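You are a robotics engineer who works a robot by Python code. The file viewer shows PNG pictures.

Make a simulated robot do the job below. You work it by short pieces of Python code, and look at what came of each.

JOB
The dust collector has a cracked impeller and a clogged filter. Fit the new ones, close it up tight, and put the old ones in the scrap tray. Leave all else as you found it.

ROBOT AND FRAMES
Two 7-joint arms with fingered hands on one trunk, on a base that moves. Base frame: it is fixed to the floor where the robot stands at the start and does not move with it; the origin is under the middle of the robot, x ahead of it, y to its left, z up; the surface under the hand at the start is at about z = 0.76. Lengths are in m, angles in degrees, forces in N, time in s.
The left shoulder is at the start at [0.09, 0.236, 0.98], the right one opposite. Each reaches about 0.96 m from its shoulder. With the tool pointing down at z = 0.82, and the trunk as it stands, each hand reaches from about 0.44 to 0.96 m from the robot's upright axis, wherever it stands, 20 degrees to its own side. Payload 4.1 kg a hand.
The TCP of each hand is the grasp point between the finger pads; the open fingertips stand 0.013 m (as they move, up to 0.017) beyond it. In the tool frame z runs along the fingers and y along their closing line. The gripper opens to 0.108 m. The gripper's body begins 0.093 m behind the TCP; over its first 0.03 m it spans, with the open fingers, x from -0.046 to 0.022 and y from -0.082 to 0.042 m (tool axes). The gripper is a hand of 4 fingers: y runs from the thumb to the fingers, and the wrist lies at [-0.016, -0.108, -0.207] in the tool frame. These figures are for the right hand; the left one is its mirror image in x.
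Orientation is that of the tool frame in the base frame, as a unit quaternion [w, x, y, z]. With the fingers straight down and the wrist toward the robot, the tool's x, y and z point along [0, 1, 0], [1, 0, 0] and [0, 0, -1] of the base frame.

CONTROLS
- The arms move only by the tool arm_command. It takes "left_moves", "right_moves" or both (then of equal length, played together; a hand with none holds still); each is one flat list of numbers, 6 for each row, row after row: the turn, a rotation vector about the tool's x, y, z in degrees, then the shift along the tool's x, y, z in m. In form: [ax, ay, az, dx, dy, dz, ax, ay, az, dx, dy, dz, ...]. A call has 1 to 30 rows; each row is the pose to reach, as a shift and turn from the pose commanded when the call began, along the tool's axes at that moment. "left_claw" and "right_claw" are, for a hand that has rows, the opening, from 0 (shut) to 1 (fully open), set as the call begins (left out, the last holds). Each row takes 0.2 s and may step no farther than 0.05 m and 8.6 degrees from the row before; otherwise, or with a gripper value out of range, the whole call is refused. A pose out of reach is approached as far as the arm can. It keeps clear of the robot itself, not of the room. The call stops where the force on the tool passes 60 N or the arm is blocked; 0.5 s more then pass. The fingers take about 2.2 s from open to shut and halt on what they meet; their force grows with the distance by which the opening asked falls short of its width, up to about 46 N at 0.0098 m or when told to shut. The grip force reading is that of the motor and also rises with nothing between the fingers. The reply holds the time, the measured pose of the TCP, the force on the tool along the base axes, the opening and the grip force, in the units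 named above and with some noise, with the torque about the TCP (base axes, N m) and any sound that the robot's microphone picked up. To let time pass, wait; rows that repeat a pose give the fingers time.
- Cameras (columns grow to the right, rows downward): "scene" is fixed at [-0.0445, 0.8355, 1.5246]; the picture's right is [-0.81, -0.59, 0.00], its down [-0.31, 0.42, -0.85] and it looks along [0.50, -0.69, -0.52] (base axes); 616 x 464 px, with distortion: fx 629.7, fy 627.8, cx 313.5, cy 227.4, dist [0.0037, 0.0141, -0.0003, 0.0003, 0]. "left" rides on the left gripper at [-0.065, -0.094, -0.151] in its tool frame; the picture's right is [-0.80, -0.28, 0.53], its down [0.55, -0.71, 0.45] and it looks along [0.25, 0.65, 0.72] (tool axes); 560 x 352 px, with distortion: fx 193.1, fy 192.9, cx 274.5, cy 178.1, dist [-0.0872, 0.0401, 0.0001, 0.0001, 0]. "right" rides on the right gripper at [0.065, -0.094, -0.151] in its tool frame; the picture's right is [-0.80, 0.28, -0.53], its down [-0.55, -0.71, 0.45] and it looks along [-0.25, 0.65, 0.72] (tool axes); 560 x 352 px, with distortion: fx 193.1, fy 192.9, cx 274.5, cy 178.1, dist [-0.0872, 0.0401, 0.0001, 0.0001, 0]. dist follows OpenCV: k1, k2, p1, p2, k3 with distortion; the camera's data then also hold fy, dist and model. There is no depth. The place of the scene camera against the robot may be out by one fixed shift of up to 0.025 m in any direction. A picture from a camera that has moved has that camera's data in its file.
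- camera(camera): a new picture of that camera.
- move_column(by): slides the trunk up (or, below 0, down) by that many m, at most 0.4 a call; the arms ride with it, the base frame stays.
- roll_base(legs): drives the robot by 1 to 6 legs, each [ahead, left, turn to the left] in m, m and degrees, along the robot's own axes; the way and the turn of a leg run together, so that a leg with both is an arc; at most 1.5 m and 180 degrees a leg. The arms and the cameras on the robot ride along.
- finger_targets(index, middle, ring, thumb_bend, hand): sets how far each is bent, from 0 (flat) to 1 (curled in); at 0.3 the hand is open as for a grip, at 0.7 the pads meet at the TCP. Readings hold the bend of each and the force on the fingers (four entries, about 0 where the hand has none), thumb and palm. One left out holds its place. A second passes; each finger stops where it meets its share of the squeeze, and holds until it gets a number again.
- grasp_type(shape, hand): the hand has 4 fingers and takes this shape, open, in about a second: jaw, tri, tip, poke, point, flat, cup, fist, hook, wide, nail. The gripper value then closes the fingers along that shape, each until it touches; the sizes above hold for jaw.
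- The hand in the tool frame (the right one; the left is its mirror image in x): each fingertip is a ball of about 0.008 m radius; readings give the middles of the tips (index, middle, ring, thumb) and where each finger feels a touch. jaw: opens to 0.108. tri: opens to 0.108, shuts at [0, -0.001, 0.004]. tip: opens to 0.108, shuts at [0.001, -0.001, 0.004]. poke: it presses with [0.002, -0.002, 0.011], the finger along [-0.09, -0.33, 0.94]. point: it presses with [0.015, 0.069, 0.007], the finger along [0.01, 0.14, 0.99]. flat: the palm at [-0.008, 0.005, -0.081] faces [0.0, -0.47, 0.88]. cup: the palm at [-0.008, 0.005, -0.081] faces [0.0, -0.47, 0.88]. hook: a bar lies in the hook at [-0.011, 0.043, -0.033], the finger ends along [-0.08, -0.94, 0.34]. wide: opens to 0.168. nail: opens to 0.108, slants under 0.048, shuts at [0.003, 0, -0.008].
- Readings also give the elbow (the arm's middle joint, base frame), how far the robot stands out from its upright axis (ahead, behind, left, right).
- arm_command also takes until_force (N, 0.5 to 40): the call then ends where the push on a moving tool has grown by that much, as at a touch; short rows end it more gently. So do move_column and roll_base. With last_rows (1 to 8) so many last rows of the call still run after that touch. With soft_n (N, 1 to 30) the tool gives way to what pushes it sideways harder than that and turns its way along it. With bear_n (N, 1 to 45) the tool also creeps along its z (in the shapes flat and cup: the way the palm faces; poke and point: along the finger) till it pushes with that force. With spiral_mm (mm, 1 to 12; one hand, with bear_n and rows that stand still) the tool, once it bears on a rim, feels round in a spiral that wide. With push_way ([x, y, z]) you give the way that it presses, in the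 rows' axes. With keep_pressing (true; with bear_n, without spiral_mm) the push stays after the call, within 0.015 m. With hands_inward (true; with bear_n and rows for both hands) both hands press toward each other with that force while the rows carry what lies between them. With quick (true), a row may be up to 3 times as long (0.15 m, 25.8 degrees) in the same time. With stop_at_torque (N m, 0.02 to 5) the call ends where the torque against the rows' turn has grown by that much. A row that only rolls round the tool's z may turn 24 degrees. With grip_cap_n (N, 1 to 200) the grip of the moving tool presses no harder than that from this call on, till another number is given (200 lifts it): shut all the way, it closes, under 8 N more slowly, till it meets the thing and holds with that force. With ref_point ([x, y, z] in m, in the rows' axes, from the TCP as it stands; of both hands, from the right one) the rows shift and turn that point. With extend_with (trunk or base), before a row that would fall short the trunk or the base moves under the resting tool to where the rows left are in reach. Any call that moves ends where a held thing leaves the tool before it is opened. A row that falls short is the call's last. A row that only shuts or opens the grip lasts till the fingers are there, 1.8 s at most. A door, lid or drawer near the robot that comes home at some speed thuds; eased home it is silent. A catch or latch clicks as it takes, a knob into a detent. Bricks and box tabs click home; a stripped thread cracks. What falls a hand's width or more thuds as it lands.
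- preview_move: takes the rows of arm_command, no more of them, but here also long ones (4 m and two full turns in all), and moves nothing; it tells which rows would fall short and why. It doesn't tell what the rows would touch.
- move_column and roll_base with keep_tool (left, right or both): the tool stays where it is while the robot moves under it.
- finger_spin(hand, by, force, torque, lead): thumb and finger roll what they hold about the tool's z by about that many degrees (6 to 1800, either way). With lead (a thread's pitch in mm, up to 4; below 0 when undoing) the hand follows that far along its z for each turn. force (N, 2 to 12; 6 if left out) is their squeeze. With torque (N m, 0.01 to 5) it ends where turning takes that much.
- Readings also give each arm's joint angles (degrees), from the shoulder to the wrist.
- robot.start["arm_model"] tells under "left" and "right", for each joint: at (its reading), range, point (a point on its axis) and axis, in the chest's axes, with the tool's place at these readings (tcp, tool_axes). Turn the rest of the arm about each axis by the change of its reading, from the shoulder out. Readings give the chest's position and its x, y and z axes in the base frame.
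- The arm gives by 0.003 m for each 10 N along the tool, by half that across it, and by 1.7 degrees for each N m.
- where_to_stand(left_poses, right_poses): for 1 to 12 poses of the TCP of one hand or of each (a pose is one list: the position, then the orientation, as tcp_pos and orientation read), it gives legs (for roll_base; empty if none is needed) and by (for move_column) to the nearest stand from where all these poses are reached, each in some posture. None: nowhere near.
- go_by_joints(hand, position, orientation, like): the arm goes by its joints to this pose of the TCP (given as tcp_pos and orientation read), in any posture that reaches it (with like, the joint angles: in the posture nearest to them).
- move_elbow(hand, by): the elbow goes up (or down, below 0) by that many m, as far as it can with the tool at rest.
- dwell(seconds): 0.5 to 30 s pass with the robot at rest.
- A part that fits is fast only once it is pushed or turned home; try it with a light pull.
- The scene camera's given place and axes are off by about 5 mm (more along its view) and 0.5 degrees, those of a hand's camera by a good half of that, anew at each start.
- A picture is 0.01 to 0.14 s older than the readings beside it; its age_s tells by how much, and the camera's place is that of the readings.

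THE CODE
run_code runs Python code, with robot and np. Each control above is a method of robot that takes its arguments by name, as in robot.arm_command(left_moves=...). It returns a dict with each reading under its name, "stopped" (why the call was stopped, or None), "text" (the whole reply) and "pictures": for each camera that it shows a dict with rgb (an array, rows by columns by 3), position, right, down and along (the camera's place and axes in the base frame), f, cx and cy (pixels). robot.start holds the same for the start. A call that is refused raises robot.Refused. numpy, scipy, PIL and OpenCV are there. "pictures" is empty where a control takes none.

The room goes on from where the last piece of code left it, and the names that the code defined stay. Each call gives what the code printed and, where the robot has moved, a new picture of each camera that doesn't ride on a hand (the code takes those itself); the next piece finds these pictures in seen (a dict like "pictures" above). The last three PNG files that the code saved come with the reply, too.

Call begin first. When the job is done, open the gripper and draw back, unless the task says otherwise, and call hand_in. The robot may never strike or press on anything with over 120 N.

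Request:
begin()

```text
The code runs in /workdir/runs/start0.
time: 0.0
left_tcp_pos: [0.6344, 0.2255, 0.9673]
left_orientation: [-0.002, 0.707, 0.707, 0.0]
left_wrist_force: [1.2, 0.2, -0.4]
left_torque: [-0.01, -0.03, -0.02]
left_grip_width: 0.1077
left_gripper_force: 0.1
left_shape: jaw
left_bend: [0.3, 0.3, 0.3, 0.3]
left_finger forces: [0.1, 0.0, 0.0, 0.0, 0.1, 0.0]
left_fingertips: [[-0.0092, 0.0609, 0.0039], [0.0102, 0.0615, 0.0043], [0.0272, 0.0612, 0.0002], [0.0075, -0.0609, 0.0022]]
left_joint angles: [65.3, 48.4, -22.6, 118.2, 58.5, -115.5, 57.0]
left_elbow: [0.4082, 0.4507, 0.9286]
right_tcp_pos: [0.5173, -0.2198, 0.9921]
right_orientation: [0.0, 0.707, 0.707, 0.0]
right_wrist_force: [0.8, -0.9, -0.1]
right_torque: [-0.01, 0.0, -0.01]
right_grip_width: 0.1077
right_gripper_force: 0.1
right_shape: jaw
right_bend: [0.3, 0.3, 0.3, 0.3]
right_finger forces: [0.1, 0.1, 0.1, 0.0, 0.0, 0.1]
right_fingertips: [[0.0089, 0.0612, 0.0039], [-0.0099, 0.0621, 0.004], [-0.0291, 0.0621, -0.0009], [-0.0065, -0.0613, 0.002]]
right_joint angles: [80.8, 72.2, -35.0, 115.4, -98.5, 101.7, -122.4]
right_elbow: [0.3289, -0.5264, 1.0626]
trunk travel left (down, up): [-0.475, 0.465]
robot x, y, heading: [-0.0027, 0.002, -0.0]
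stands out: [0.717, 0.289, 0.53, 0.606]
chest position: [0.0037, -0.0003, 0.9676]
chest axes: [[1.0, 0.0, -0.0041], [0.0, 1.0, 0.0003], [0.0041, -0.0003, 1.0]]
at 0 s; pictures: scene
```

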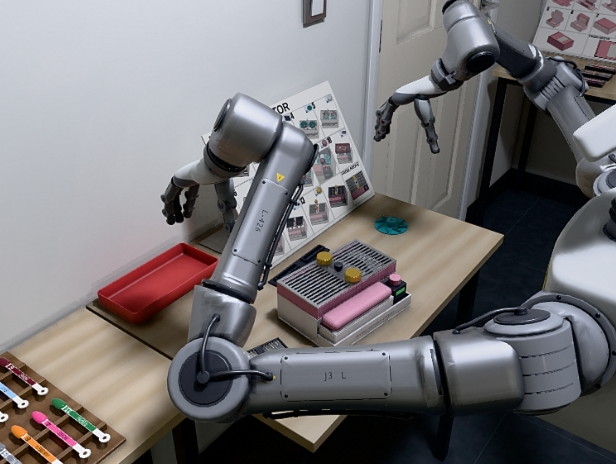

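```python
from PIL import Image
import cv2, json
def save(p,name,s=2):
    im=Image.fromarray(p['rgb']); im=im.resize((im.width*s,im.height*s),Image.LANCZOS); im.save(name)
P={}
for c in ['scene','left','right']:
    r=robot.camera(camera=c); P[c]=r['pictures'][c]; save(P[c],c+'.png')
    print({k:v for k,v in P[c].items() if k!='rgb'})
print(robot.start['arm_model'])
print(robot.start.keys())
```

```text
{'position': array([-0.0445,  0.8355,  1.5246]), 'right': array([-0.809 , -0.5878,  0.    ]), 'down': array([-0.3069,  0.4225, -0.8528]), 'along': array([ 0.5013, -0.6899, -0.5222]), 'f': 629.7, 'cx': 313.5, 'cy': 227.4, 'fy': 627.8, 'dist': array([ 0.0037,  0.0141, -0.0003,  0.0003,  0.    ]), 'model': 'radial', 'age_s': 0.038}
{'position': array([0.5414, 0.1601, 1.1175]), 'right': array([-0.283 , -0.7977, -0.5325]), 'down': array([-0.7056,  0.5493, -0.4478]), 'along': array([ 0.6497,  0.249 , -0.7182]), 'f': 193.1, 'cx': 274.5, 'cy': 178.1, 'fy': 192.9, 'dist': array([-0.0872,  0.0401,  0.0001,  0.0001,  0.    ]), 'model': 'radial', 'age_s': 0.036}
{'position': array([ 0.4233, -0.1533,  1.1431]), 'right': array([ 0.2851, -0.7966,  0.533 ]), 'down': array([-0.7056, -0.5508, -0.4458]), 'along': array([ 0.6487, -0.249 , -0.7192]), 'f': 193.1, 'cx': 274.5, 'cy': 178.1, 'fy': 192.9, 'dist': array([-0.0872,  0.0401,  0.0001,  0.0001,  0.    ]), 'model': 'radial', 'age_s': 0.015}
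{'left': {'at': [65.34, 48.41, -22.6, 118.22, 58.48, -115.49, 57.02], 'range': [[-66.0, 170.0], [-23.0, 147.0], [-147.0, 147.0], [2.0, 144.0], [-164.0, 164.0], [-115.0, 115.0], [-172.0, 172.0]], 'point': [[0.066, 0.1659, 0.0005], [0.0857, 0.2358, 0.0127], [0.1751, 0.3047, -0.0085], [0.4014, 0.4487, -0.0382], [0.445, 0.3774, 0.0337], [0.5173, 0.2429, 0.2106], [0.5508, 0.2429, 0.1669]], 'axis': [[0.0012, -0.9554, -0.2953], [0.4136, -0.2683, 0.87], [-0.778, -0.6005, 0.1846], [0.2777, -0.5923, -0.7564], [-0.1287, 0.7573, -0.6402], [-0.6664, -0.5442, -0.5098], [-0.6076, -0.0001, 0.7943]], 'slides': [False, False, False, False, False, False, False], 'tcp': [0.6271, 0.2267, 0.0044], 'tool_axes': [[0.0001, 1.0, 0.0001], [1.0, -0.0001, 0.0072], [0.0072, 0.0001, -1.0]]}, 'right': {'at': [80.81, 72.18, -35.03, 115.41, -98.55, 101.73, -122.36], 'range': [[-66.0, 170.0], [-23.0, 147.0], [-147.0, 147.0], [2.0, 144.0], [-164.0, 164.0], [-115.0, 115.0], [-172.0, 172.0]], 'point': [[0.066, -0.1654, 0.0006], [0.0874, -0.2336, 0.0182], [0.1524, -0.3266, 0.0362], [0.3227, -0.5268, 0.0974], [0.3777, -0.4552, 0.1608], [0.3995, -0.2347, 0.235], [0.433, -0.2347, 0.1913]], 'axis': [[-0.0012, -0.9553, 0.2958], [-0.1558, -0.292, -0.9437], [0.5656, -0.8095, 0.1571], [-0.5737, -0.2494, 0.7802], [0.2923, 0.8274, 0.4795], [-0.6713, 0.5346, -0.5133], [0.6074, 0.0, -0.7944]], 'slides': [False, False, False, False, False, False, False], 'tcp': [0.5092, -0.2185, 0.0288], 'tool_axes': [[-0.0006, 1.0, -0.0004], [1.0, 0.0006, 0.007], [0.007, -0.0004, -1.0]]}}
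dict_keys(['stopped', 'text', 'time', 'left_tcp_pos', 'left_orientation', 'left_wrist_force', 'left_torque', 'left_grip_width', 'left_gripper_force', 'left_shape', 'left_bend', 'left_finger forces', 'left_fingertips', 'left_joint angles', 'left_elbow', 'right_tcp_pos', 'right_orientation', 'right_wrist_force', 'right_torque', 'right_grip_width', 'right_gripper_force', 'right_shape', 'right_bend', 'right_finger forces', 'right_fingertips', 'right_joint angles', 'right_elbow', 'trunk travel left (down, up)', 'robot x, y, heading', 'stands out', 'chest position', 'chest axes', 'pictures', 'arm_model'])
at 0 s; pictures: scene.png, left.png, right.png
```

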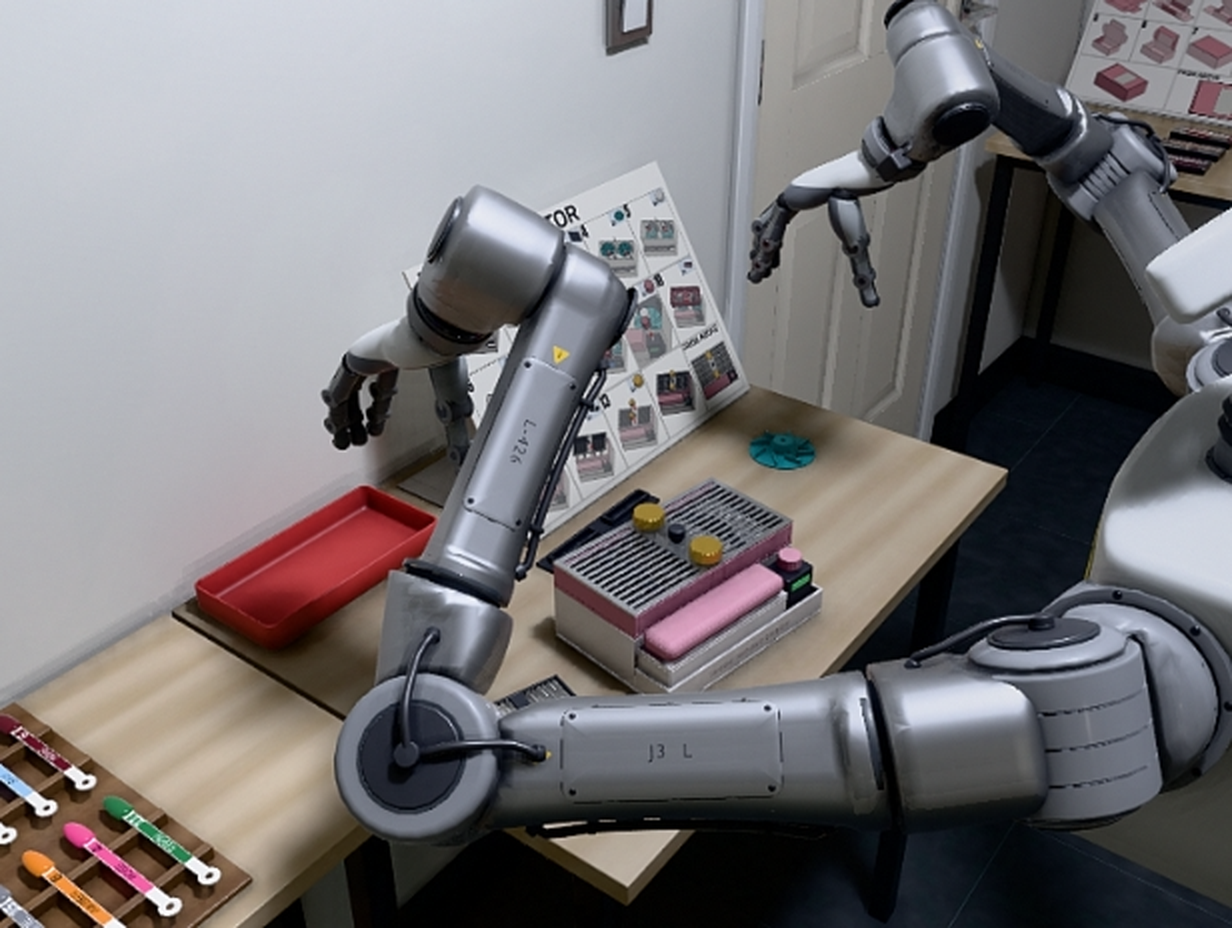

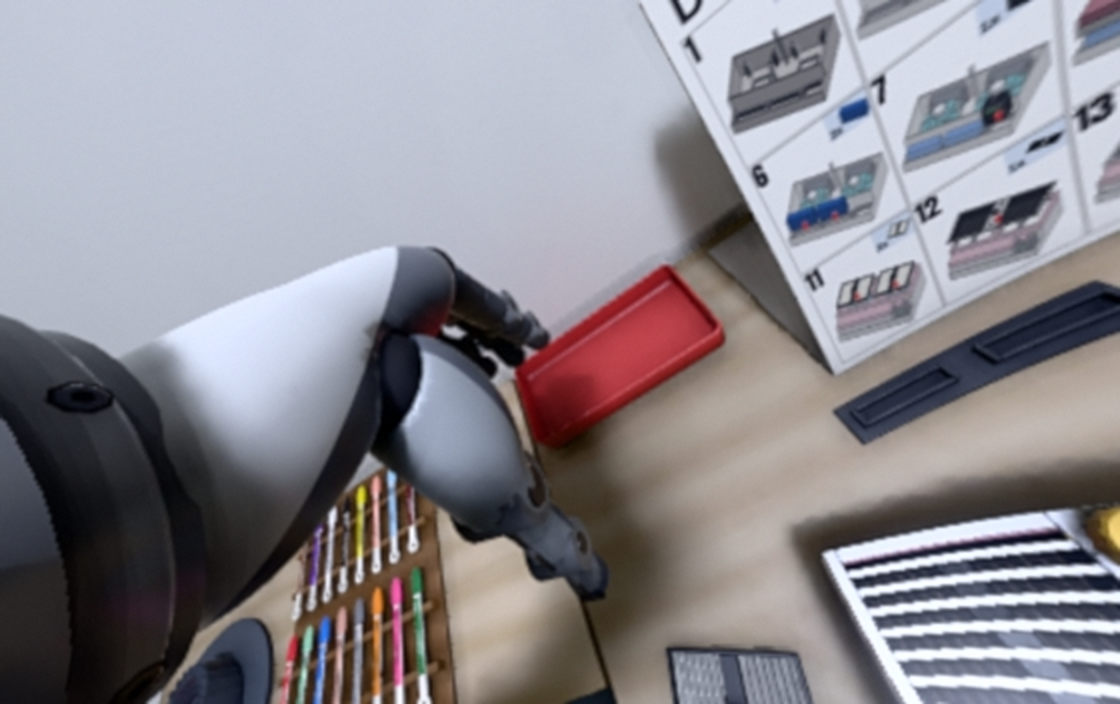

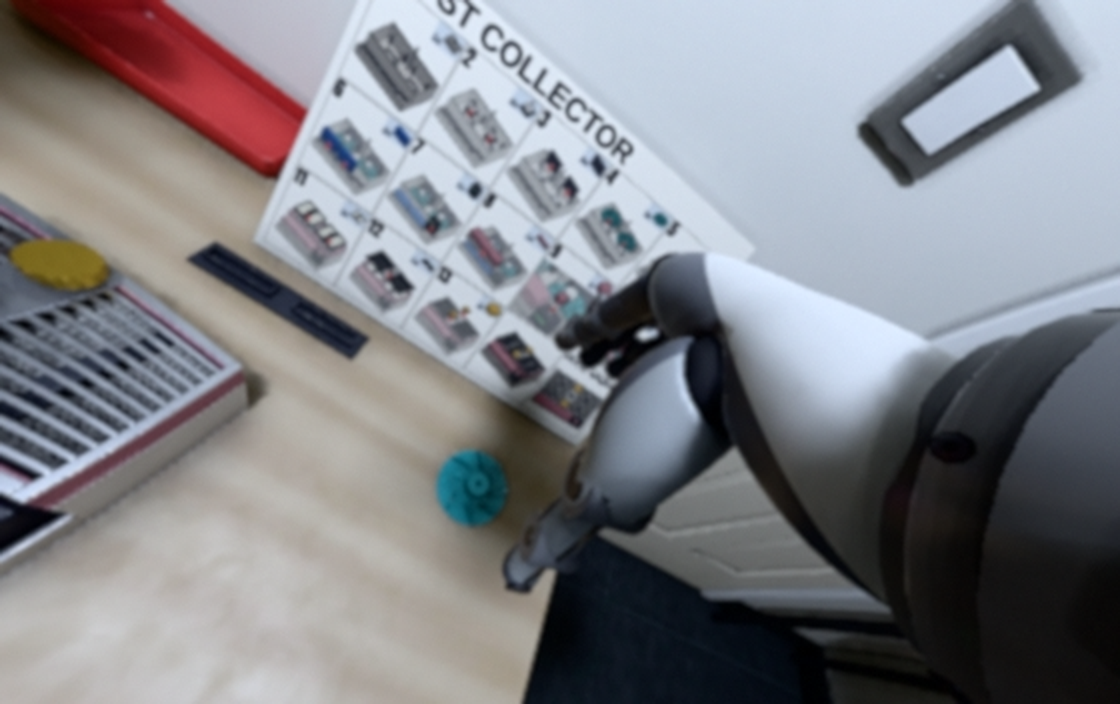

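```python
from scipy.spatial.transform import Rotation as Rot, Slerp
np.set_printoptions(precision=4,suppress=True,linewidth=150)
def q2R(q): return Rot.from_quat([q[1],q[2],q[3],q[0]]).as_matrix()
def R2q(R):
    q=Rot.from_matrix(R).as_quat(); return [q[3],q[0],q[1],q[2]]
def Kof(p): return np.array([[p['f'],0,p['cx']],[0,p.get('fy',p['f']),p['cy']],[0,0,1.]])
def Rc(p):
    M=np.array([p['right'],p['down'],p['along']]).T
    U,_,V=np.linalg.svd(M); return U@V
def ray(p,u,v):
    n=cv2.undistortPointsIter(np.array([[[u,v]]],float),Kof(p),np.array(p['dist'],float),None,None,(3,100,1e-9))[0,0]
    d=Rc(p)@np.array([n[0],n[1],1]); return np.array(p['position']),d/np.linalg.norm(d)
def onz(p,u,v,z):
    o,d=ray(p,u,v); return o+d*(z-o[2])/d[2]
def proj(p,X):
    X=np.atleast_2d(np.array(X,float)); Y=(X-p['position'])@Rc(p)
    uv,_=cv2.projectPoints(Y,np.zeros(3),np.zeros(3),Kof(p),np.array(p['dist'],float)); return uv[:,0,:]
def tri(obs):
    A=np.zeros((3,3));b=np.zeros(3);rs=[]
    for p,u,v in obs:
        o,d=ray(p,u,v);M=np.eye(3)-np.outer(d,d);A+=M;b+=M@o;rs.append((o,d))
    X=np.linalg.solve(A,b)
    return X,[float(np.linalg.norm(np.cross(X-o,d))) for o,d in rs]
S=P['scene'];L=P['left'];Rr=P['right']
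print('impeller',tri([(S,783/2,443/2),(Rr,478/2,485/2)]))
print('sheet BL',tri([(L,835/2,373/2),(Rr,255/2,242/2)]))
print('sheet BR',tri([(S,750/2,387/2),(Rr,577/2,443/2)]))
print('sheet TR',tri([(S,655/2,162/2),(Rr,755/2,248/2)]))
print('knob far',tri([(S,648/2,513/2),(Rr,58/2,262/2)]))
print('box corner far right',tri([(S,712/2,480/2),(Rr,243/2,368/2)]))
print('box corner far left',tri([(S,555/2,565/2),(L,825/2,552/2)]))
for n,(u,v) in dict(tblNL=(628,882),tblNR=(1006,470),trayA=(196,585),trayB=(362,487),trayC=(272,628),imp=(783,451),boxNL=(673,693),boxNR=(822,608),boxFL=(555,636),filt=(557,678)).items():
    print(n,onz(S,u/2,v/2,0.76))
```

```text
impeller (array([ 0.5436, -0.2603,  0.79  ]), [0.009849350361569888, 0.00984935036157])
sheet BL (array([0.6644, 0.0556, 0.7645]), [1.0318708617487476e-05, 1.0318708617704152e-05])
sheet BR (array([ 0.6369, -0.3433,  0.7988]), [0.009695887266592635, 0.009695887266592809])
sheet TR (array([ 0.765 , -0.3331,  1.0473]), [0.005340305850444639, 0.005340305850444536])
knob far (array([0.5139, 0.0401, 0.8689]), [0.0045083599923196015, 0.004508359992319555])
box corner far right (array([ 0.511 , -0.0605,  0.856 ]), [0.0077698319830614765, 0.007769831983061442])
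box corner far left (array([0.5475, 0.144 , 0.8529]), [0.008123756699228768, 0.008123756699228527])
tblNL [0.3285 0.3209 0.76  ]
tblNR [ 0.3206 -0.4014  0.76  ]
trayA [0.8899 0.2783 0.76  ]
trayB [0.8881 0.055  0.76  ]
trayC [0.7764 0.2787 0.76  ]
imp [ 0.5471 -0.2887  0.76  ]
boxNL [0.4178 0.1299 0.76  ]
boxNR [ 0.3689 -0.055   0.76  ]
boxFL [0.5518 0.1301 0.76  ]
filt [0.5135 0.1749 0.76  ]
at 0 s; pictures: none, as the robot has not moved
```

```python
last=robot.start
def upd(r):
    global last
    if 'left_tcp_pos' in r or 'right_tcp_pos' in r:
        d=dict(last); d.update(r); last=d
    return r
def pose(h): return np.array(last[h+'_tcp_pos'],float),q2R(last[h+'_orientation'])
r=robot.camera(camera='left'); print(r['text']); print(r.keys())
CT={}
for h in ['left','right']:
    p,R=pose(h); CT[h]=(R.T@(P[h]['position']-p),R.T@Rc(P[h])); print(CT[h])
def rows_to(p0,R0,wps,step=0.04,astep=7.5):
    rows=[];pp,Rp=p0,R0
    for p,R in wps:
        p=np.array(p,float)
        rv=Rot.from_matrix(Rp.T@R).as_rotvec()
        n=int(max(1,np.ceil(np.linalg.norm(p-pp)/step),np.ceil(np.degrees(np.linalg.norm(rv))/astep)))
        for i in range(1,n+1):
            t=i/n; pi=pp+(p-pp)*t; Ri=Rp@Rot.from_rotvec(rv*t).as_matrix()
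            rows.append(list(np.degrees(Rot.from_matrix(R0.T@Ri).as_rotvec()))+list(R0.T@(pi-p0)))
        pp,Rp=p,R
    return rows
def flat(rows): return [float(x) for r in rows for x in r]
def brief(r,h):
    print(h,'pos',np.array(r[h+'_tcp_pos']),'q',r[h+'_orientation'],'F',r[h+'_wrist_force'],'T',r[h+'_torque'],'w',r[h+'_grip_width'],'gf',r[h+'_gripper_force'],'stop',r['stopped'],'t',r['time'])
    known=('left_','right_','time','trunk travel','robot x','stands out','chest')
    for l in r['text'].split('\n'):
        if l.strip() and not l.startswith(known): print('   |',l)
def prev(h,p,R):
    p0,R0=pose(h)
    r=robot.preview_move(**{h+'_moves':flat(rows_to(p0,R0,[(p,R)],0.1,20))}); print(r['text']); return r
def goto(h,p,R=None,step=0.04,astep=7.5,claw=None,quiet=False,**kw):
    p0,R0=pose(h)
    if R is None: R=R0
    rows=rows_to(p0,R0,[(p,R)],step,astep)
    if len(rows)>30:
        rv=Rot.from_matrix(R0.T@R).as_rotvec()
        r=goto(h,(p0+np.array(p))/2,R0@Rot.from_rotvec(rv/2).as_matrix(),step,astep,claw,True,**kw)
        if r['stopped']: brief(r,h); return r
        return goto(h,p,R,step,astep,claw,quiet,**kw)
    a={h+'_moves':flat(rows)}
    if claw is not None: a[h+'_claw']=claw
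    r=upd(robot.arm_command(**a,**kw))
    if not quiet or r['stopped']: brief(r,h)
    return r
def campose(h,cpos,along,downhint):
    a=np.array(along,float);a/=np.linalg.norm(a)
    rt=np.cross(downhint,a);rt/=np.linalg.norm(rt);d=np.cross(a,rt)
    R=np.array([rt,d,a]).T@CT[h][1].T
    return np.array(cpos)-R@CT[h][0],R
def snap(h,name=None,n=1,s=2):
    ps=[upd(robot.camera(camera=h))['pictures'][h] for i in range(n)]
    p=dict(ps[-1]); p['rgb']=np.mean([q['rgb'] for q in ps],0).round().astype(np.uint8)
    if name: P[name]=p; save(p,name+'.png',s)
    return p
def rectify(p,o,ex,ey,w,h,res,name=None):
    xs=np.arange(0,w,res);ys=np.arange(0,h,res)
    G=np.array(o)+xs[None,:,None]*np.array(ex)+ys[:,None,None]*np.array(ey)
    Y=(G.reshape(-1,3)-p['position'])@Rc(p)
    x=Y[:,0]/Y[:,2];y=Y[:,1]/Y[:,2];r2=x*x+y*y;k=p['dist']
    f=1+k[0]*r2+k[1]*r2*r2
    u=(x*f+2*k[2]*x*y+k[3]*(r2+2*x*x))*p['f']+p['cx'];v=(y*f+k[2]*(r2+2*y*y)+2*k[3]*x*y)*p.get('fy',p['f'])+p['cy']
    u[Y[:,2]<=0]=-10
    im=cv2.remap(p['rgb'],u.reshape(G.shape[:2]).astype(np.float32),v.reshape(G.shape[:2]).astype(np.float32),cv2.INTER_LANCZOS4)
    if name: Image.fromarray(im).save(name)
    return im
pp,RR=campose('left',[0.46,0.02,1.04],[0.92,0.1,-0.38],[-0.3,0.3,-0.9]); print(pp,RR)
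prev('left',pp,RR)
```

```text
taken
dict_keys(['stopped', 'text', 'taken', 'pictures'])
(array([-0.065 , -0.0934, -0.1501]), array([[-0.7992,  0.548 ,  0.247 ],
       [-0.2815, -0.7043,  0.6517],
       [ 0.5311,  0.4513,  0.7171]]))
(array([ 0.0665, -0.094 , -0.151 ]), array([[-0.7966, -0.5508, -0.249 ],
       [ 0.2851, -0.7056,  0.6487],
       [-0.533 ,  0.4458,  0.7192]]))
[0.615  0.048  0.9367] [[ 0.0317  0.8823  0.4697]
 [ 0.9453  0.1263 -0.3009]
 [-0.3248  0.4535 -0.83  ]]
every row is in reach
left fingertips at the last pose, as now bent (base frame): [[0.67, 0.047, 0.965], [0.671, 0.065, 0.959], [0.67, 0.083, 0.957], [0.562, 0.047, 0.906]]
at 0 s; pictures: scene
```

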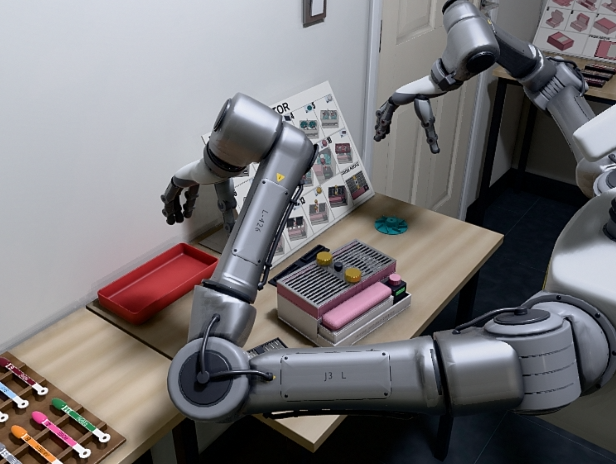

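```python
r=upd(robot.grasp_type(shape='fist',hand='left')); brief(r,'left')
pp,RR=campose('left',[0.49,0.02,1.04],[0.9,0.2,-0.38],[-0.3,0.3,-0.9]); print(pp,RR)
goto('left',pp,RR)
p=snap('left','s1',n=4)
SO=np.array([0.785,0.07,1.06]); SEX=np.array([0,-1.,0]); SEY=np.array([-0.38,0,-0.925])
rectify(p,SO,SEX,SEY,0.44,0.34,0.0003,'s1r.png');
```

```text
left pos [0.634  0.2255 0.9674] q [-0.002, 0.707, 0.707, 0.001] F [-0.1, 0.2, 0.9] T [-0.02, 0.01, 0.02] w 0.0 gf 0.0 stop None t 1.6
[0.6407 0.066  0.9368] [[-0.0638  0.8689  0.4909]
 [ 0.9524  0.1999 -0.23  ]
 [-0.298   0.4528 -0.8403]]
left pos [0.6416 0.0659 0.9395] q [0.271, 0.627, 0.727, 0.074] F [-0.3, 0.1, 0.1] T [0.04, -0.03, 0.0] w 0.0 gf 0.1 stop None t 3.9
   | left joints allow a turn about the tool's z of: [280.0, -20.0]
at 4 s; pictures: scene, s1.png, s1r.png
```

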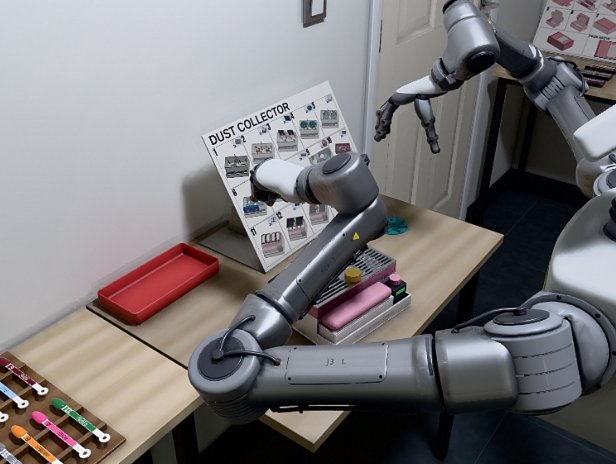

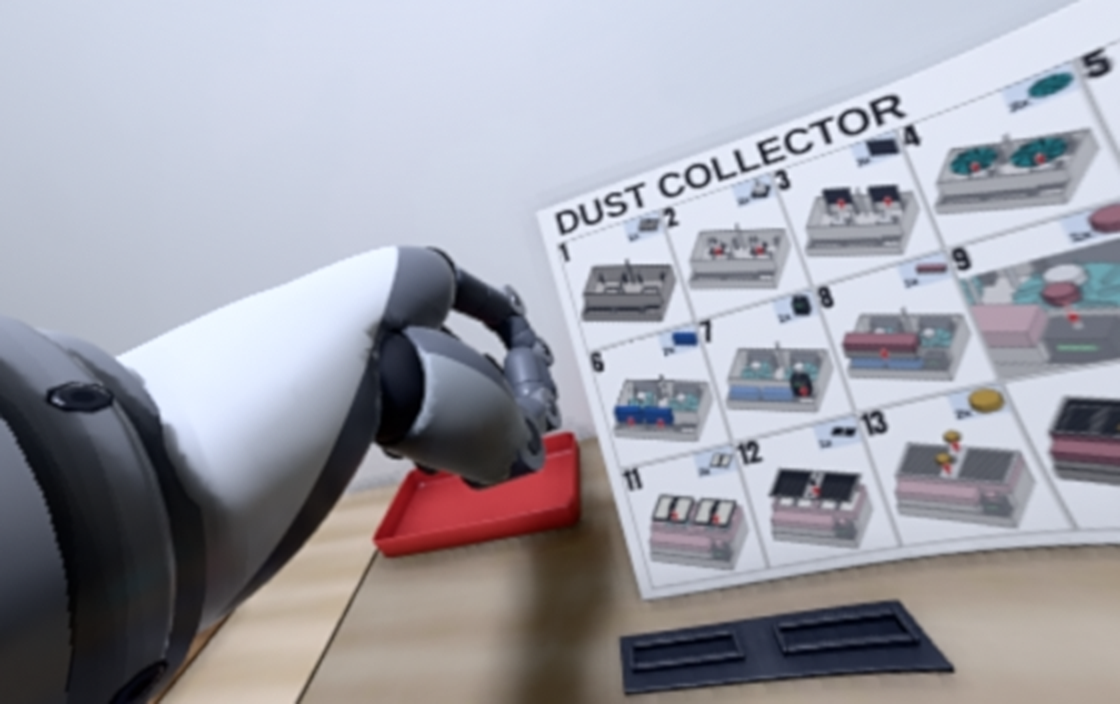

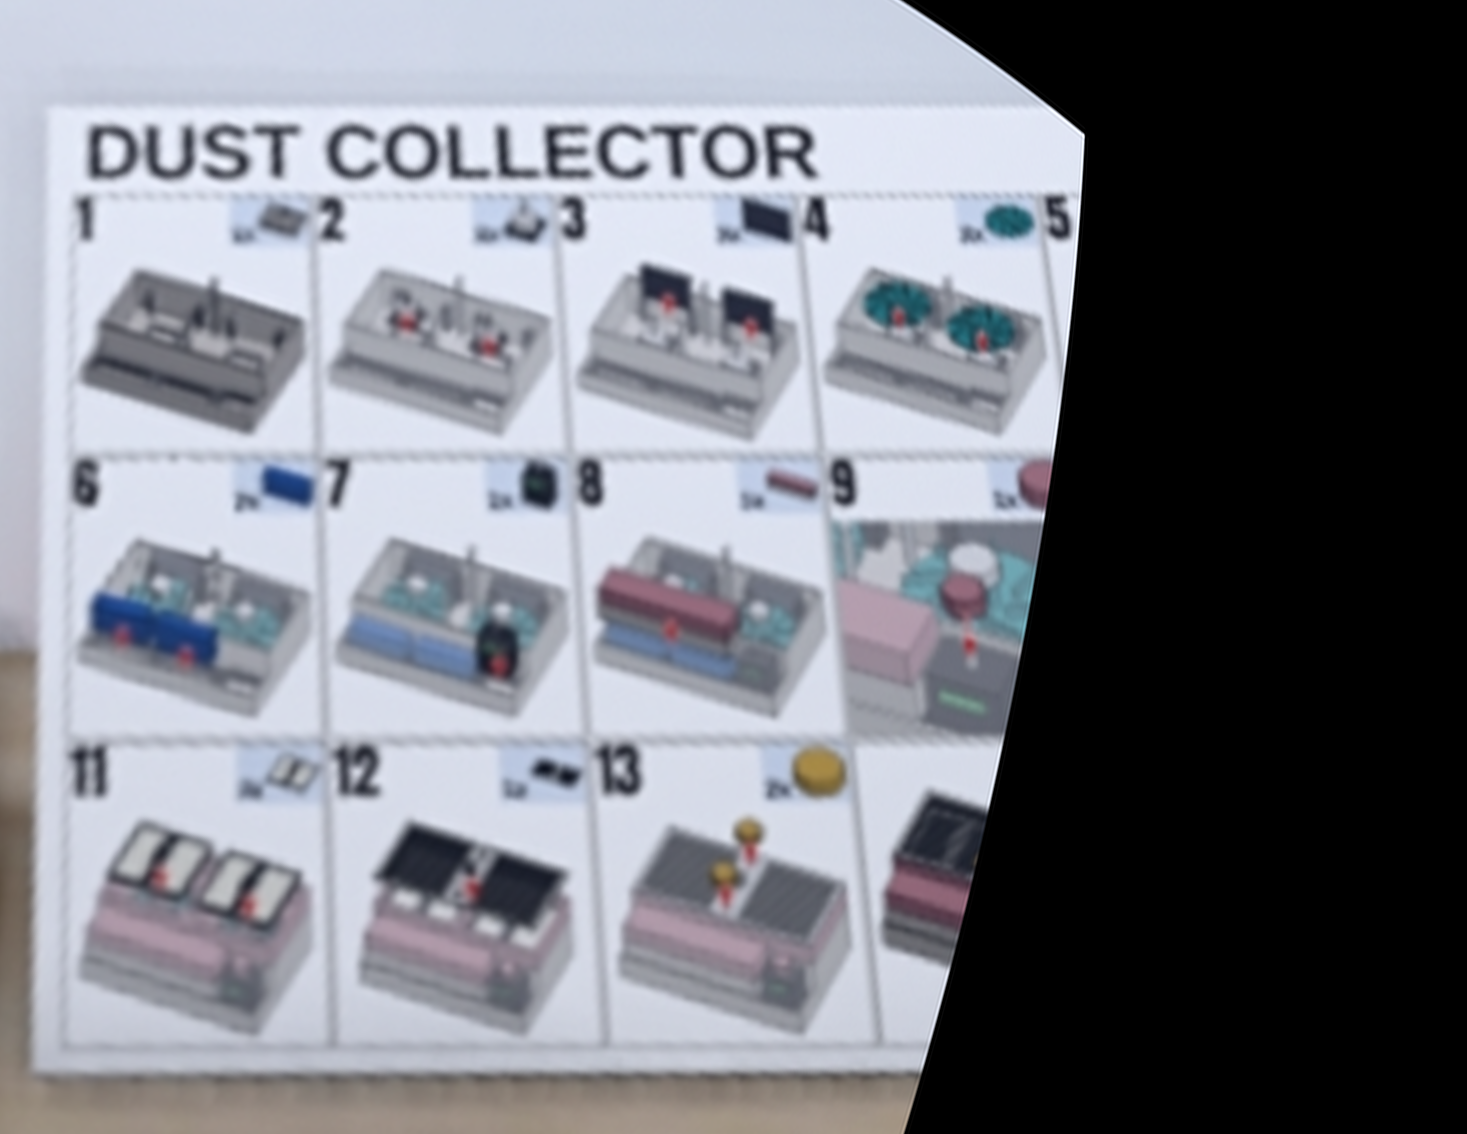

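```python
print(last['left_elbow'])
p0,R0=pose('right')
goto('right',[0.48,-0.42,1.05],R0)
pp,RR=campose('left',[0.50,-0.16,1.04],[0.9,0.1,-0.42],[-0.3,0.3,-0.9]); print(pp,RR)
prev('left',pp,RR)
goto('left',pp,RR); print(last['left_elbow'])
p=snap('left','s2',n=4)
rectify(p,SO+np.array([0,-0.16,0]),SEX,SEY,0.30,0.34,0.0003,'s2r.png');
```

```text
[0.4225, 0.3994, 0.8864]
right pos [ 0.4797 -0.4178  1.0513] q [0.0, 0.707, 0.707, 0.0] F [-0.5, 0.0, 0.7] T [0.01, 0.0, 0.03] w 0.1077 gf 0.0 stop None t 6.2
   | right joints allow a turn about the tool's z of: [50.0, -10.0]
[ 0.6502 -0.132   0.9298] [[ 0.0158  0.9014  0.4326]
 [ 0.9444  0.1286 -0.3025]
 [-0.3283  0.4133 -0.8493]]
every row is in reach
left fingertips at the last pose, as now bent (base frame): [[0.652, -0.132, 0.95], [0.615, -0.103, 0.974], [0.611, -0.086, 0.973], [0.653, -0.128, 0.964]]
left pos [ 0.6479 -0.1296  0.9294] q [0.272, 0.658, 0.701, 0.043] F [0.3, 0.5, 0.1] T [0.01, -0.01, -0.01] w 0.0 gf 0.1 stop None t 7.7
   | left joints allow a turn about the tool's z of: [90.0, -70.0]
[0.4638, 0.238, 0.9021]
at 8 s; pictures: scene, s2.png, s2r.png
```

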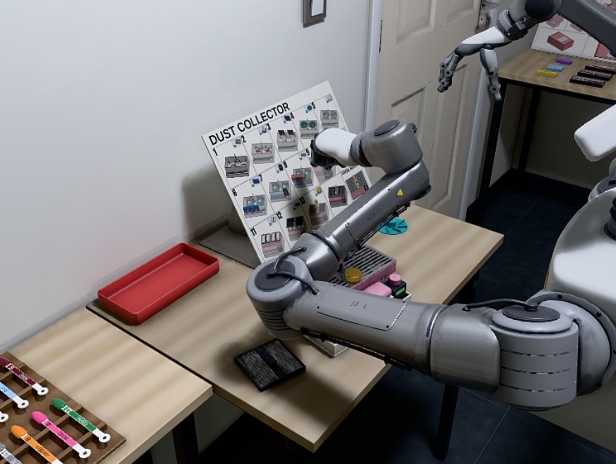

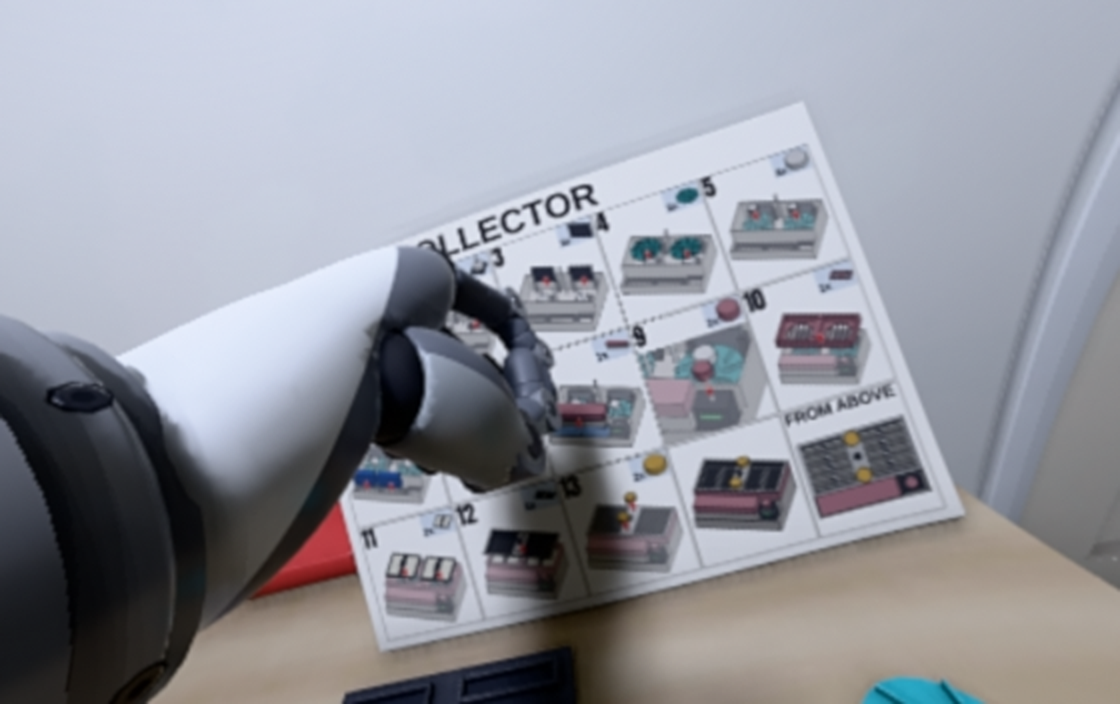

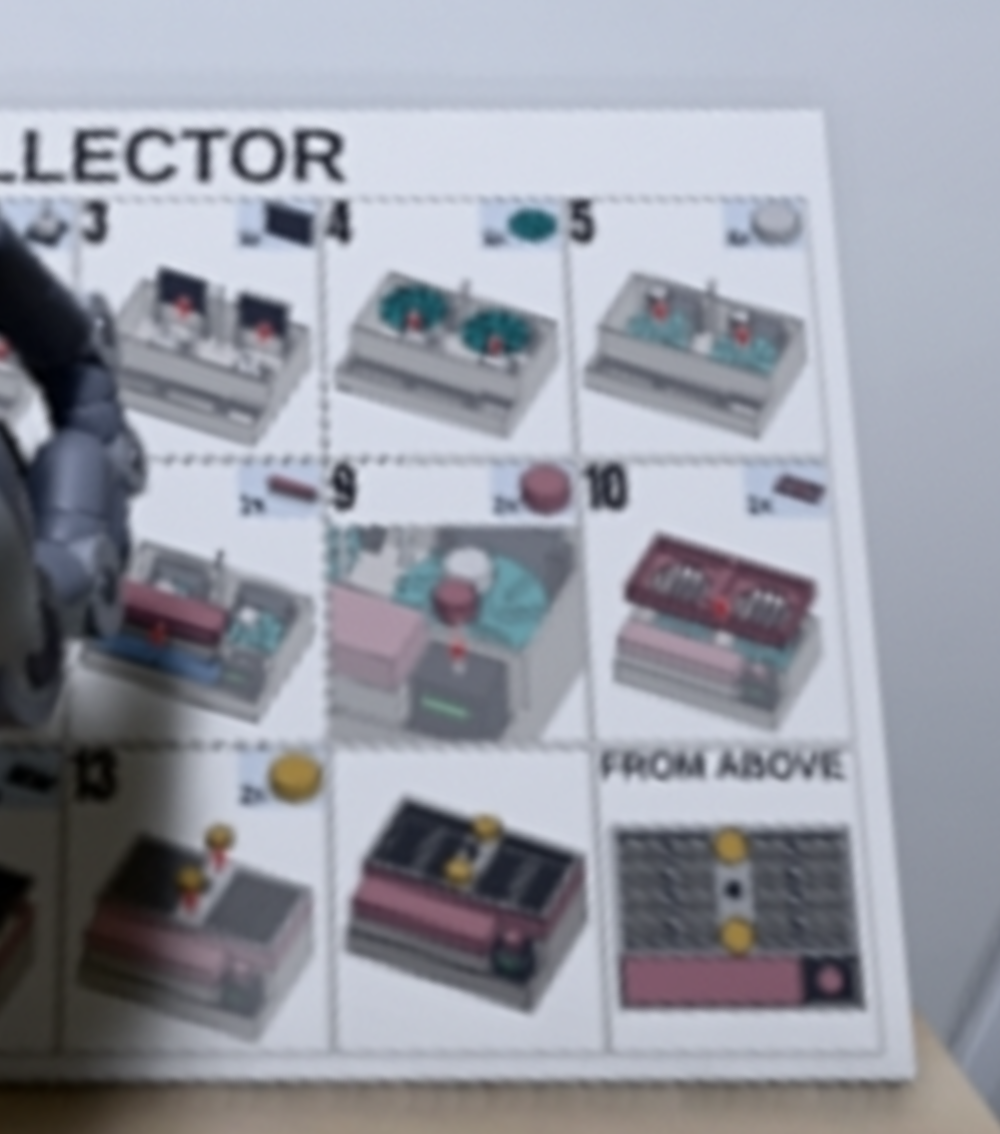

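```python
r=upd(robot.move_column(by=0.17)); brief(r,'left'); brief(r,'right'); print(last['left_elbow'],last['chest position'])
RD=np.array([[0,1,0],[1,0,0],[0,0,-1.]])
def Rz(a): return Rot.from_euler('z',a,degrees=True).as_matrix()
def Ry(a): return Rot.from_euler('y',a,degrees=True).as_matrix()
def Rx(a): return Rot.from_euler('x',a,degrees=True).as_matrix()
pp,RR=campose('left',[0.45,0.04,1.10],[0.35,0.25,-0.9],[-0.8,0.5,-0.2]); print(pp,RR)
prev('left',pp,RR)
```

```text
left pos [ 0.6492 -0.1302  1.0984] q [0.273, 0.659, 0.699, 0.041] F [0.0, -0.3, 1.6] T [-0.02, -0.02, -0.01] w 0.0 gf 0.2 stop None t 10.4
right pos [ 0.4805 -0.4161  1.2195] q [-0.001, 0.707, 0.707, 0.0] F [0.3, 0.2, 0.6] T [0.0, 0.01, -0.01] w 0.1077 gf 0.1 stop None t 10.4
[0.4651, 0.238, 1.0718] [0.0033, -0.0028, 1.1355]
[0.4826 0.1043 0.926 ] [[-0.0406  0.9366 -0.3479]
 [ 0.9991  0.0339 -0.0254]
 [-0.012  -0.3487 -0.9372]]
every row is in reach
left fingertips at the last pose, as now bent (base frame): [[0.499, 0.097, 0.939], [0.496, 0.117, 0.988], [0.496, 0.133, 0.993], [0.511, 0.097, 0.948]]
at 10 s; pictures: scene
```

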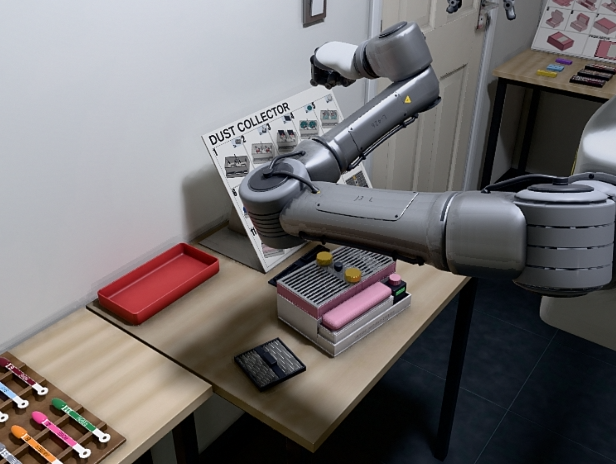

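```python
pp,RR=campose('left',[0.42,0.08,1.10],[0.35,0.15,-0.9],[-0.8,0.5,-0.2]); print(pp,RR)
goto('left',pp+[0,0,0.1],RR)
goto('left',pp,RR); print(last['left_elbow'])
p=snap('left','d1',n=4)
def top(p,z,name,c=(0.47,0.04),w=0.3,res=0.0003):
    return rectify(p,[c[0]+w/2,c[1]+w/2,z],[0,-1,0],[-1,0,0],w,w,res,name)
top(p,0.845,'d1r.png');
```

```text
[0.4546 0.1267 0.9208] [[-0.0048  0.9367 -0.3502]
 [ 0.9945 -0.0321 -0.0993]
 [-0.1043 -0.3488 -0.9314]]
left pos [0.4533 0.1282 1.0222] q [-0.084, 0.701, 0.69, -0.162] F [-0.6, 0.1, -0.6] T [0.0, 0.01, -0.04] w 0.0 gf 0.0 stop None t 12.7
   | left joints allow a turn about the tool's z of: [250.0, -130.0]
left pos [0.4564 0.1268 0.9216] q [-0.095, 0.699, 0.69, -0.164] F [0.1, 0.6, 0.2] T [0.01, -0.01, 0.01] w 0.0 gf 0.1 stop None t 13.7
   | left joints allow a turn about the tool's z of: [260.0, -80.0]
[0.3612, 0.4775, 1.0225]
at 14 s; pictures: scene, d1.png, d1r.png
```

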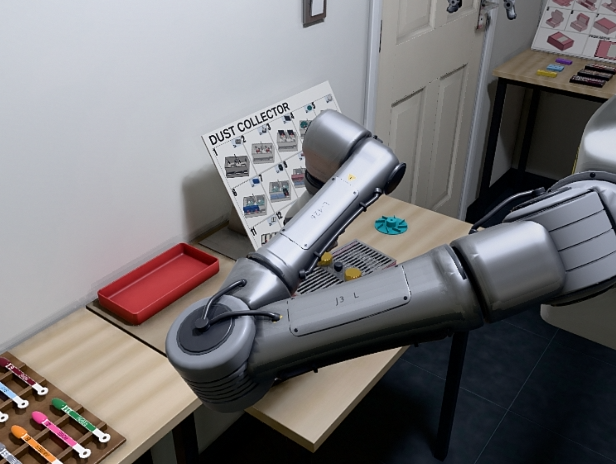

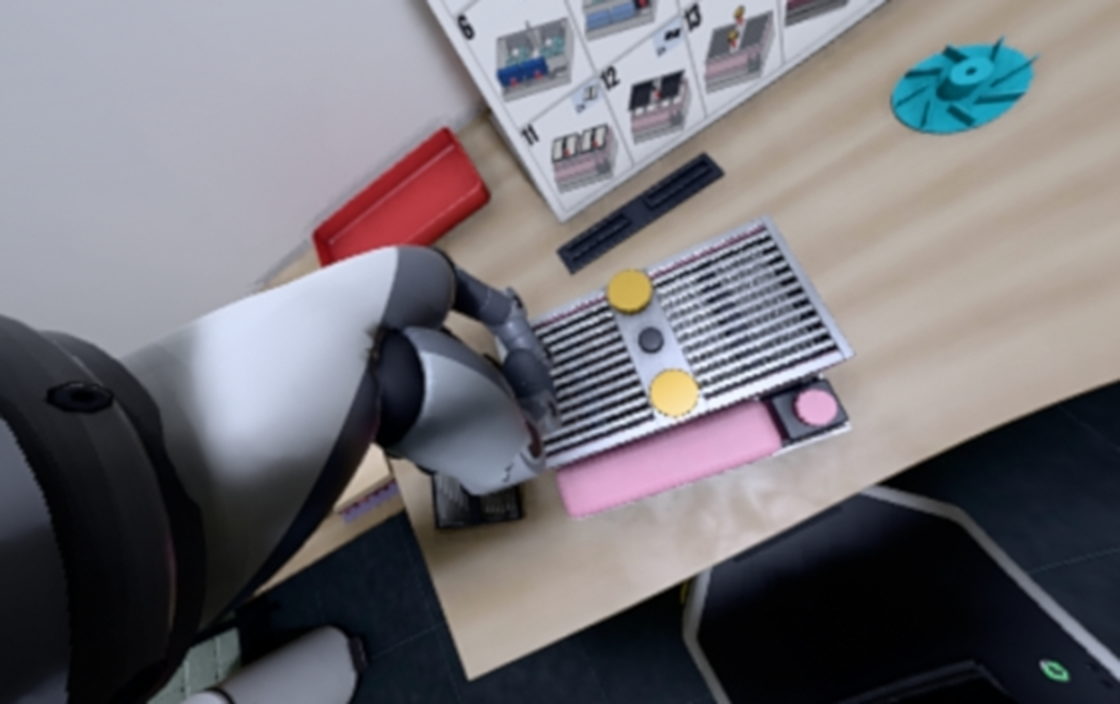

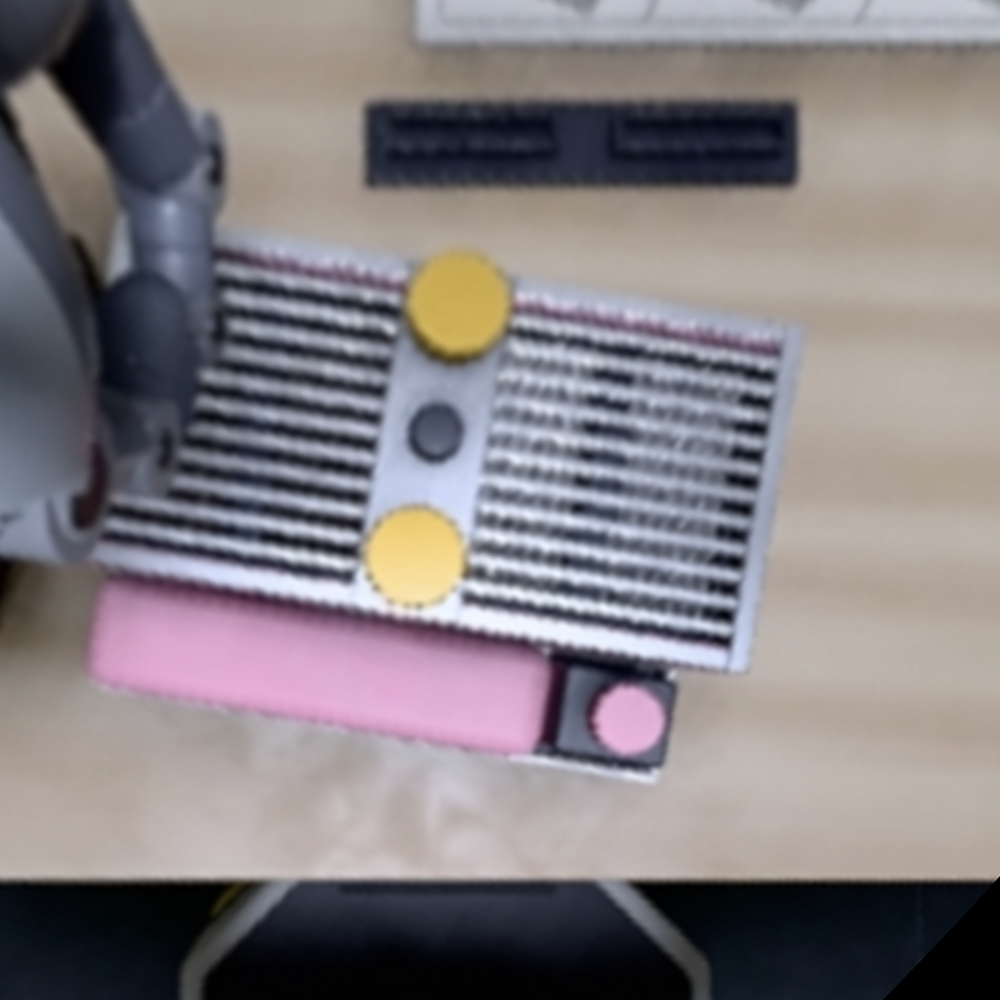

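```python
A=[]
for i in range(5):
    r=upd(robot.dwell(seconds=0.5)); p=robot.camera(camera='left')['pictures']['left']
    print(r['left_tcp_pos'],r['left_orientation'],p['position'],p['along'],r['left_joint angles'],r['left_wrist_force'])
print(r['text'])
for yaw in [-120,-90,-60,-30,0,30,60,90]:
    print(yaw,end=' '); prev('left',[0.47,0.05,0.93],Rz(yaw)@RD)
```

```text
[0.4565, 0.1267, 0.9217] [-0.094, 0.699, 0.69, -0.163] [0.4226 0.0804 1.0996] [ 0.3492  0.1599 -0.9233] [51.2, 50.7, -44.3, 143.8, 66.9, -105.5, 90.7] [0.2, -0.8, 1.2]
[0.4566, 0.1267, 0.9216] [-0.094, 0.699, 0.69, -0.163] [0.4227 0.0803 1.0995] [ 0.349   0.16   -0.9233] [51.2, 50.7, -44.3, 143.8, 67.0, -105.5, 90.7] [0.0, -0.3, -0.3]
[0.4567, 0.1266, 0.9216] [-0.094, 0.699, 0.69, -0.163] [0.4227 0.0803 1.0995] [ 0.349   0.16   -0.9233] [51.2, 50.7, -44.3, 143.8, 67.0, -105.5, 90.7] [-0.3, -0.3, 0.1]
[0.4567, 0.1266, 0.9216] [-0.094, 0.699, 0.69, -0.163] [0.4227 0.0803 1.0996] [ 0.349   0.16   -0.9233] [51.2, 50.7, -44.3, 143.8, 67.0, -105.5, 90.7] [-0.1, 0.1, -0.5]
[0.4567, 0.1266, 0.9216] [-0.094, 0.699, 0.69, -0.163] [0.4227 0.0803 1.0996] [ 0.349   0.1599 -0.9233] [51.2, 50.7, -44.3, 143.8, 67.0, -105.5, 90.7] [0.0, 0.0, -0.2]
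time: 16.2
left_tcp_pos: [0.4567, 0.1266, 0.9216]
left_orientation: [-0.094, 0.699, 0.69, -0.163]
left_wrist_force: [0.0, 0.0, -0.2]
left_mean force: [-0.06, 0.61, 0.25]
left_torque: [-0.02, 0.0, -0.04]
left_grip_width: 0.0
left_gripper_force: 0.0
left_shape: fist
left_bend: [0.75, 1.0, 1.0, 0.95]
left_finger forces: [0.0, 0.1, 0.0, 0.0, 0.0, 0.0]
left_fingertips: [[-0.0079, 0.0101, -0.0174], [0.0108, -0.0091, -0.0619], [0.0269, -0.0106, -0.0681], [-0.0091, 0.0194, -0.0294]]
left_joint angles: [51.2, 50.7, -44.3, 143.8, 67.0, -105.5, 90.7]
left_elbow: [0.3612, 0.4775, 1.0225]
right_tcp_pos: [0.4793, -0.4176, 1.2205]
right_orientation: [-0.001, 0.707, 0.707, 0.0]
right_wrist_force: [-0.7, -0.2, -0.5]
right_mean force: [0.01, 0.03, -0.19]
right_torque: [0.0, 0.03, 0.02]
right_grip_width: 0.1077
right_gripper_force: 0.1
right_shape: jaw
right_bend: [0.3, 0.3, 0.3, 0.3]
right_finger forces: [0.1, 0.1, 0.0, 0.0, 0.1, 0.0]
right_fingertips: [[0.0089, 0.0612, 0.0039], [-0.0099, 0.0621, 0.004], [-0.0291, 0.0621, -0.0009], [-0.0065, -0.0613, 0.002]]
right_joint angles: [59.2, 104.9, -22.5, 103.2, -79.2, 85.7, -156.0]
right_elbow: [0.1244, -0.5986, 1.2714]
trunk travel left (down, up): [-0.645, 0.295]
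robot x, y, heading: [-0.0027, 0.002, -0.0]
stands out: [0.562, 0.289, 0.555, 0.674]
chest position: [0.0034, -0.0019, 1.1378]
chest axes: [[1.0, 0.0, -0.0031], [0.0, 1.0, 0.001], [0.0031, -0.001, 1.0]]
-120 every row is in reach
left fingertips at the last pose, as now bent (base frame): [[0.456, 0.044, 0.945], [0.482, 0.051, 0.99], [0.497, 0.045, 0.996], [0.451, 0.038, 0.958]]
-90 every row is in reach
left fingertips at the last pose, as now bent (base frame): [[0.46, 0.039, 0.945], [0.479, 0.058, 0.99], [0.495, 0.06, 0.996], [0.459, 0.031, 0.958]]
-60 every row is in reach
left fingertips at the last pose, as now bent (base frame): [[0.467, 0.036, 0.945], [0.474, 0.062, 0.99], [0.487, 0.072, 0.996], [0.47, 0.029, 0.958]]
-30 left hand would fall short: row 1, 2 (row 1: joint 4, 6 at its end (1 is at the shoulder); short by 0.012 m and 6.0 degrees; another posture of the arm reaches the last pose; with extend_with the robot looks for a place from which the rows are in reach)
left fingertips at the last pose, as now bent (base frame): [[0.474, 0.037, 0.945], [0.467, 0.063, 0.99], [0.473, 0.078, 0.996], [0.48, 0.032, 0.958]]
0 left hand would fall short: row 1, 2 (row 1: joint 4, 6 at its end (1 is at the shoulder); short by 0.025 m and 7.0 degrees; another posture of the arm reaches the last pose; with extend_with the robot looks for a place from which the rows are in reach)
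left fingertips at the last pose, as now bent (base frame): [[0.479, 0.042, 0.945], [0.46, 0.061, 0.99], [0.458, 0.077, 0.996], [0.487, 0.041, 0.958]]
30 left hand would fall short: row 1, 2 (row 1: joint 4, 6 at its end (1 is at the shoulder); short by 0.026 m and 12.0 degrees; another posture of the arm reaches the last pose; with extend_with the robot looks for a place from which the rows are in reach)
left fingertips at the last pose, as now bent (base frame): [[0.482, 0.048, 0.945], [0.456, 0.055, 0.99], [0.446, 0.068, 0.996], [0.489, 0.051, 0.958]]
60 left hand would fall short: row 1, 2, 4 (row 1: joint 4, 6 at its end (1 is at the shoulder); short by 0.005 m and 4.0 degrees; another posture of the arm reaches the last pose; with extend_with the robot looks for a place from which the rows are in reach)
left fingertips at the last pose, as now bent (base frame): [[0.481, 0.055, 0.945], [0.455, 0.048, 0.99], [0.44, 0.054, 0.996], [0.486, 0.062, 0.958]]
90 left hand would fall short: row 4, 5 (row 4: joint 6, 7 at its end (1 is at the shoulder); short by 0.01 m and 12.0 degrees; another posture of the arm reaches the last pose; with extend_with the robot looks for a place from which the rows are in reach)
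left fingertips at the last pose, as now bent (base frame): [[0.476, 0.061, 0.945], [0.457, 0.042, 0.99], [0.441, 0.04, 0.996], [0.477, 0.069, 0.958]]
at 16 s; pictures: scene
```

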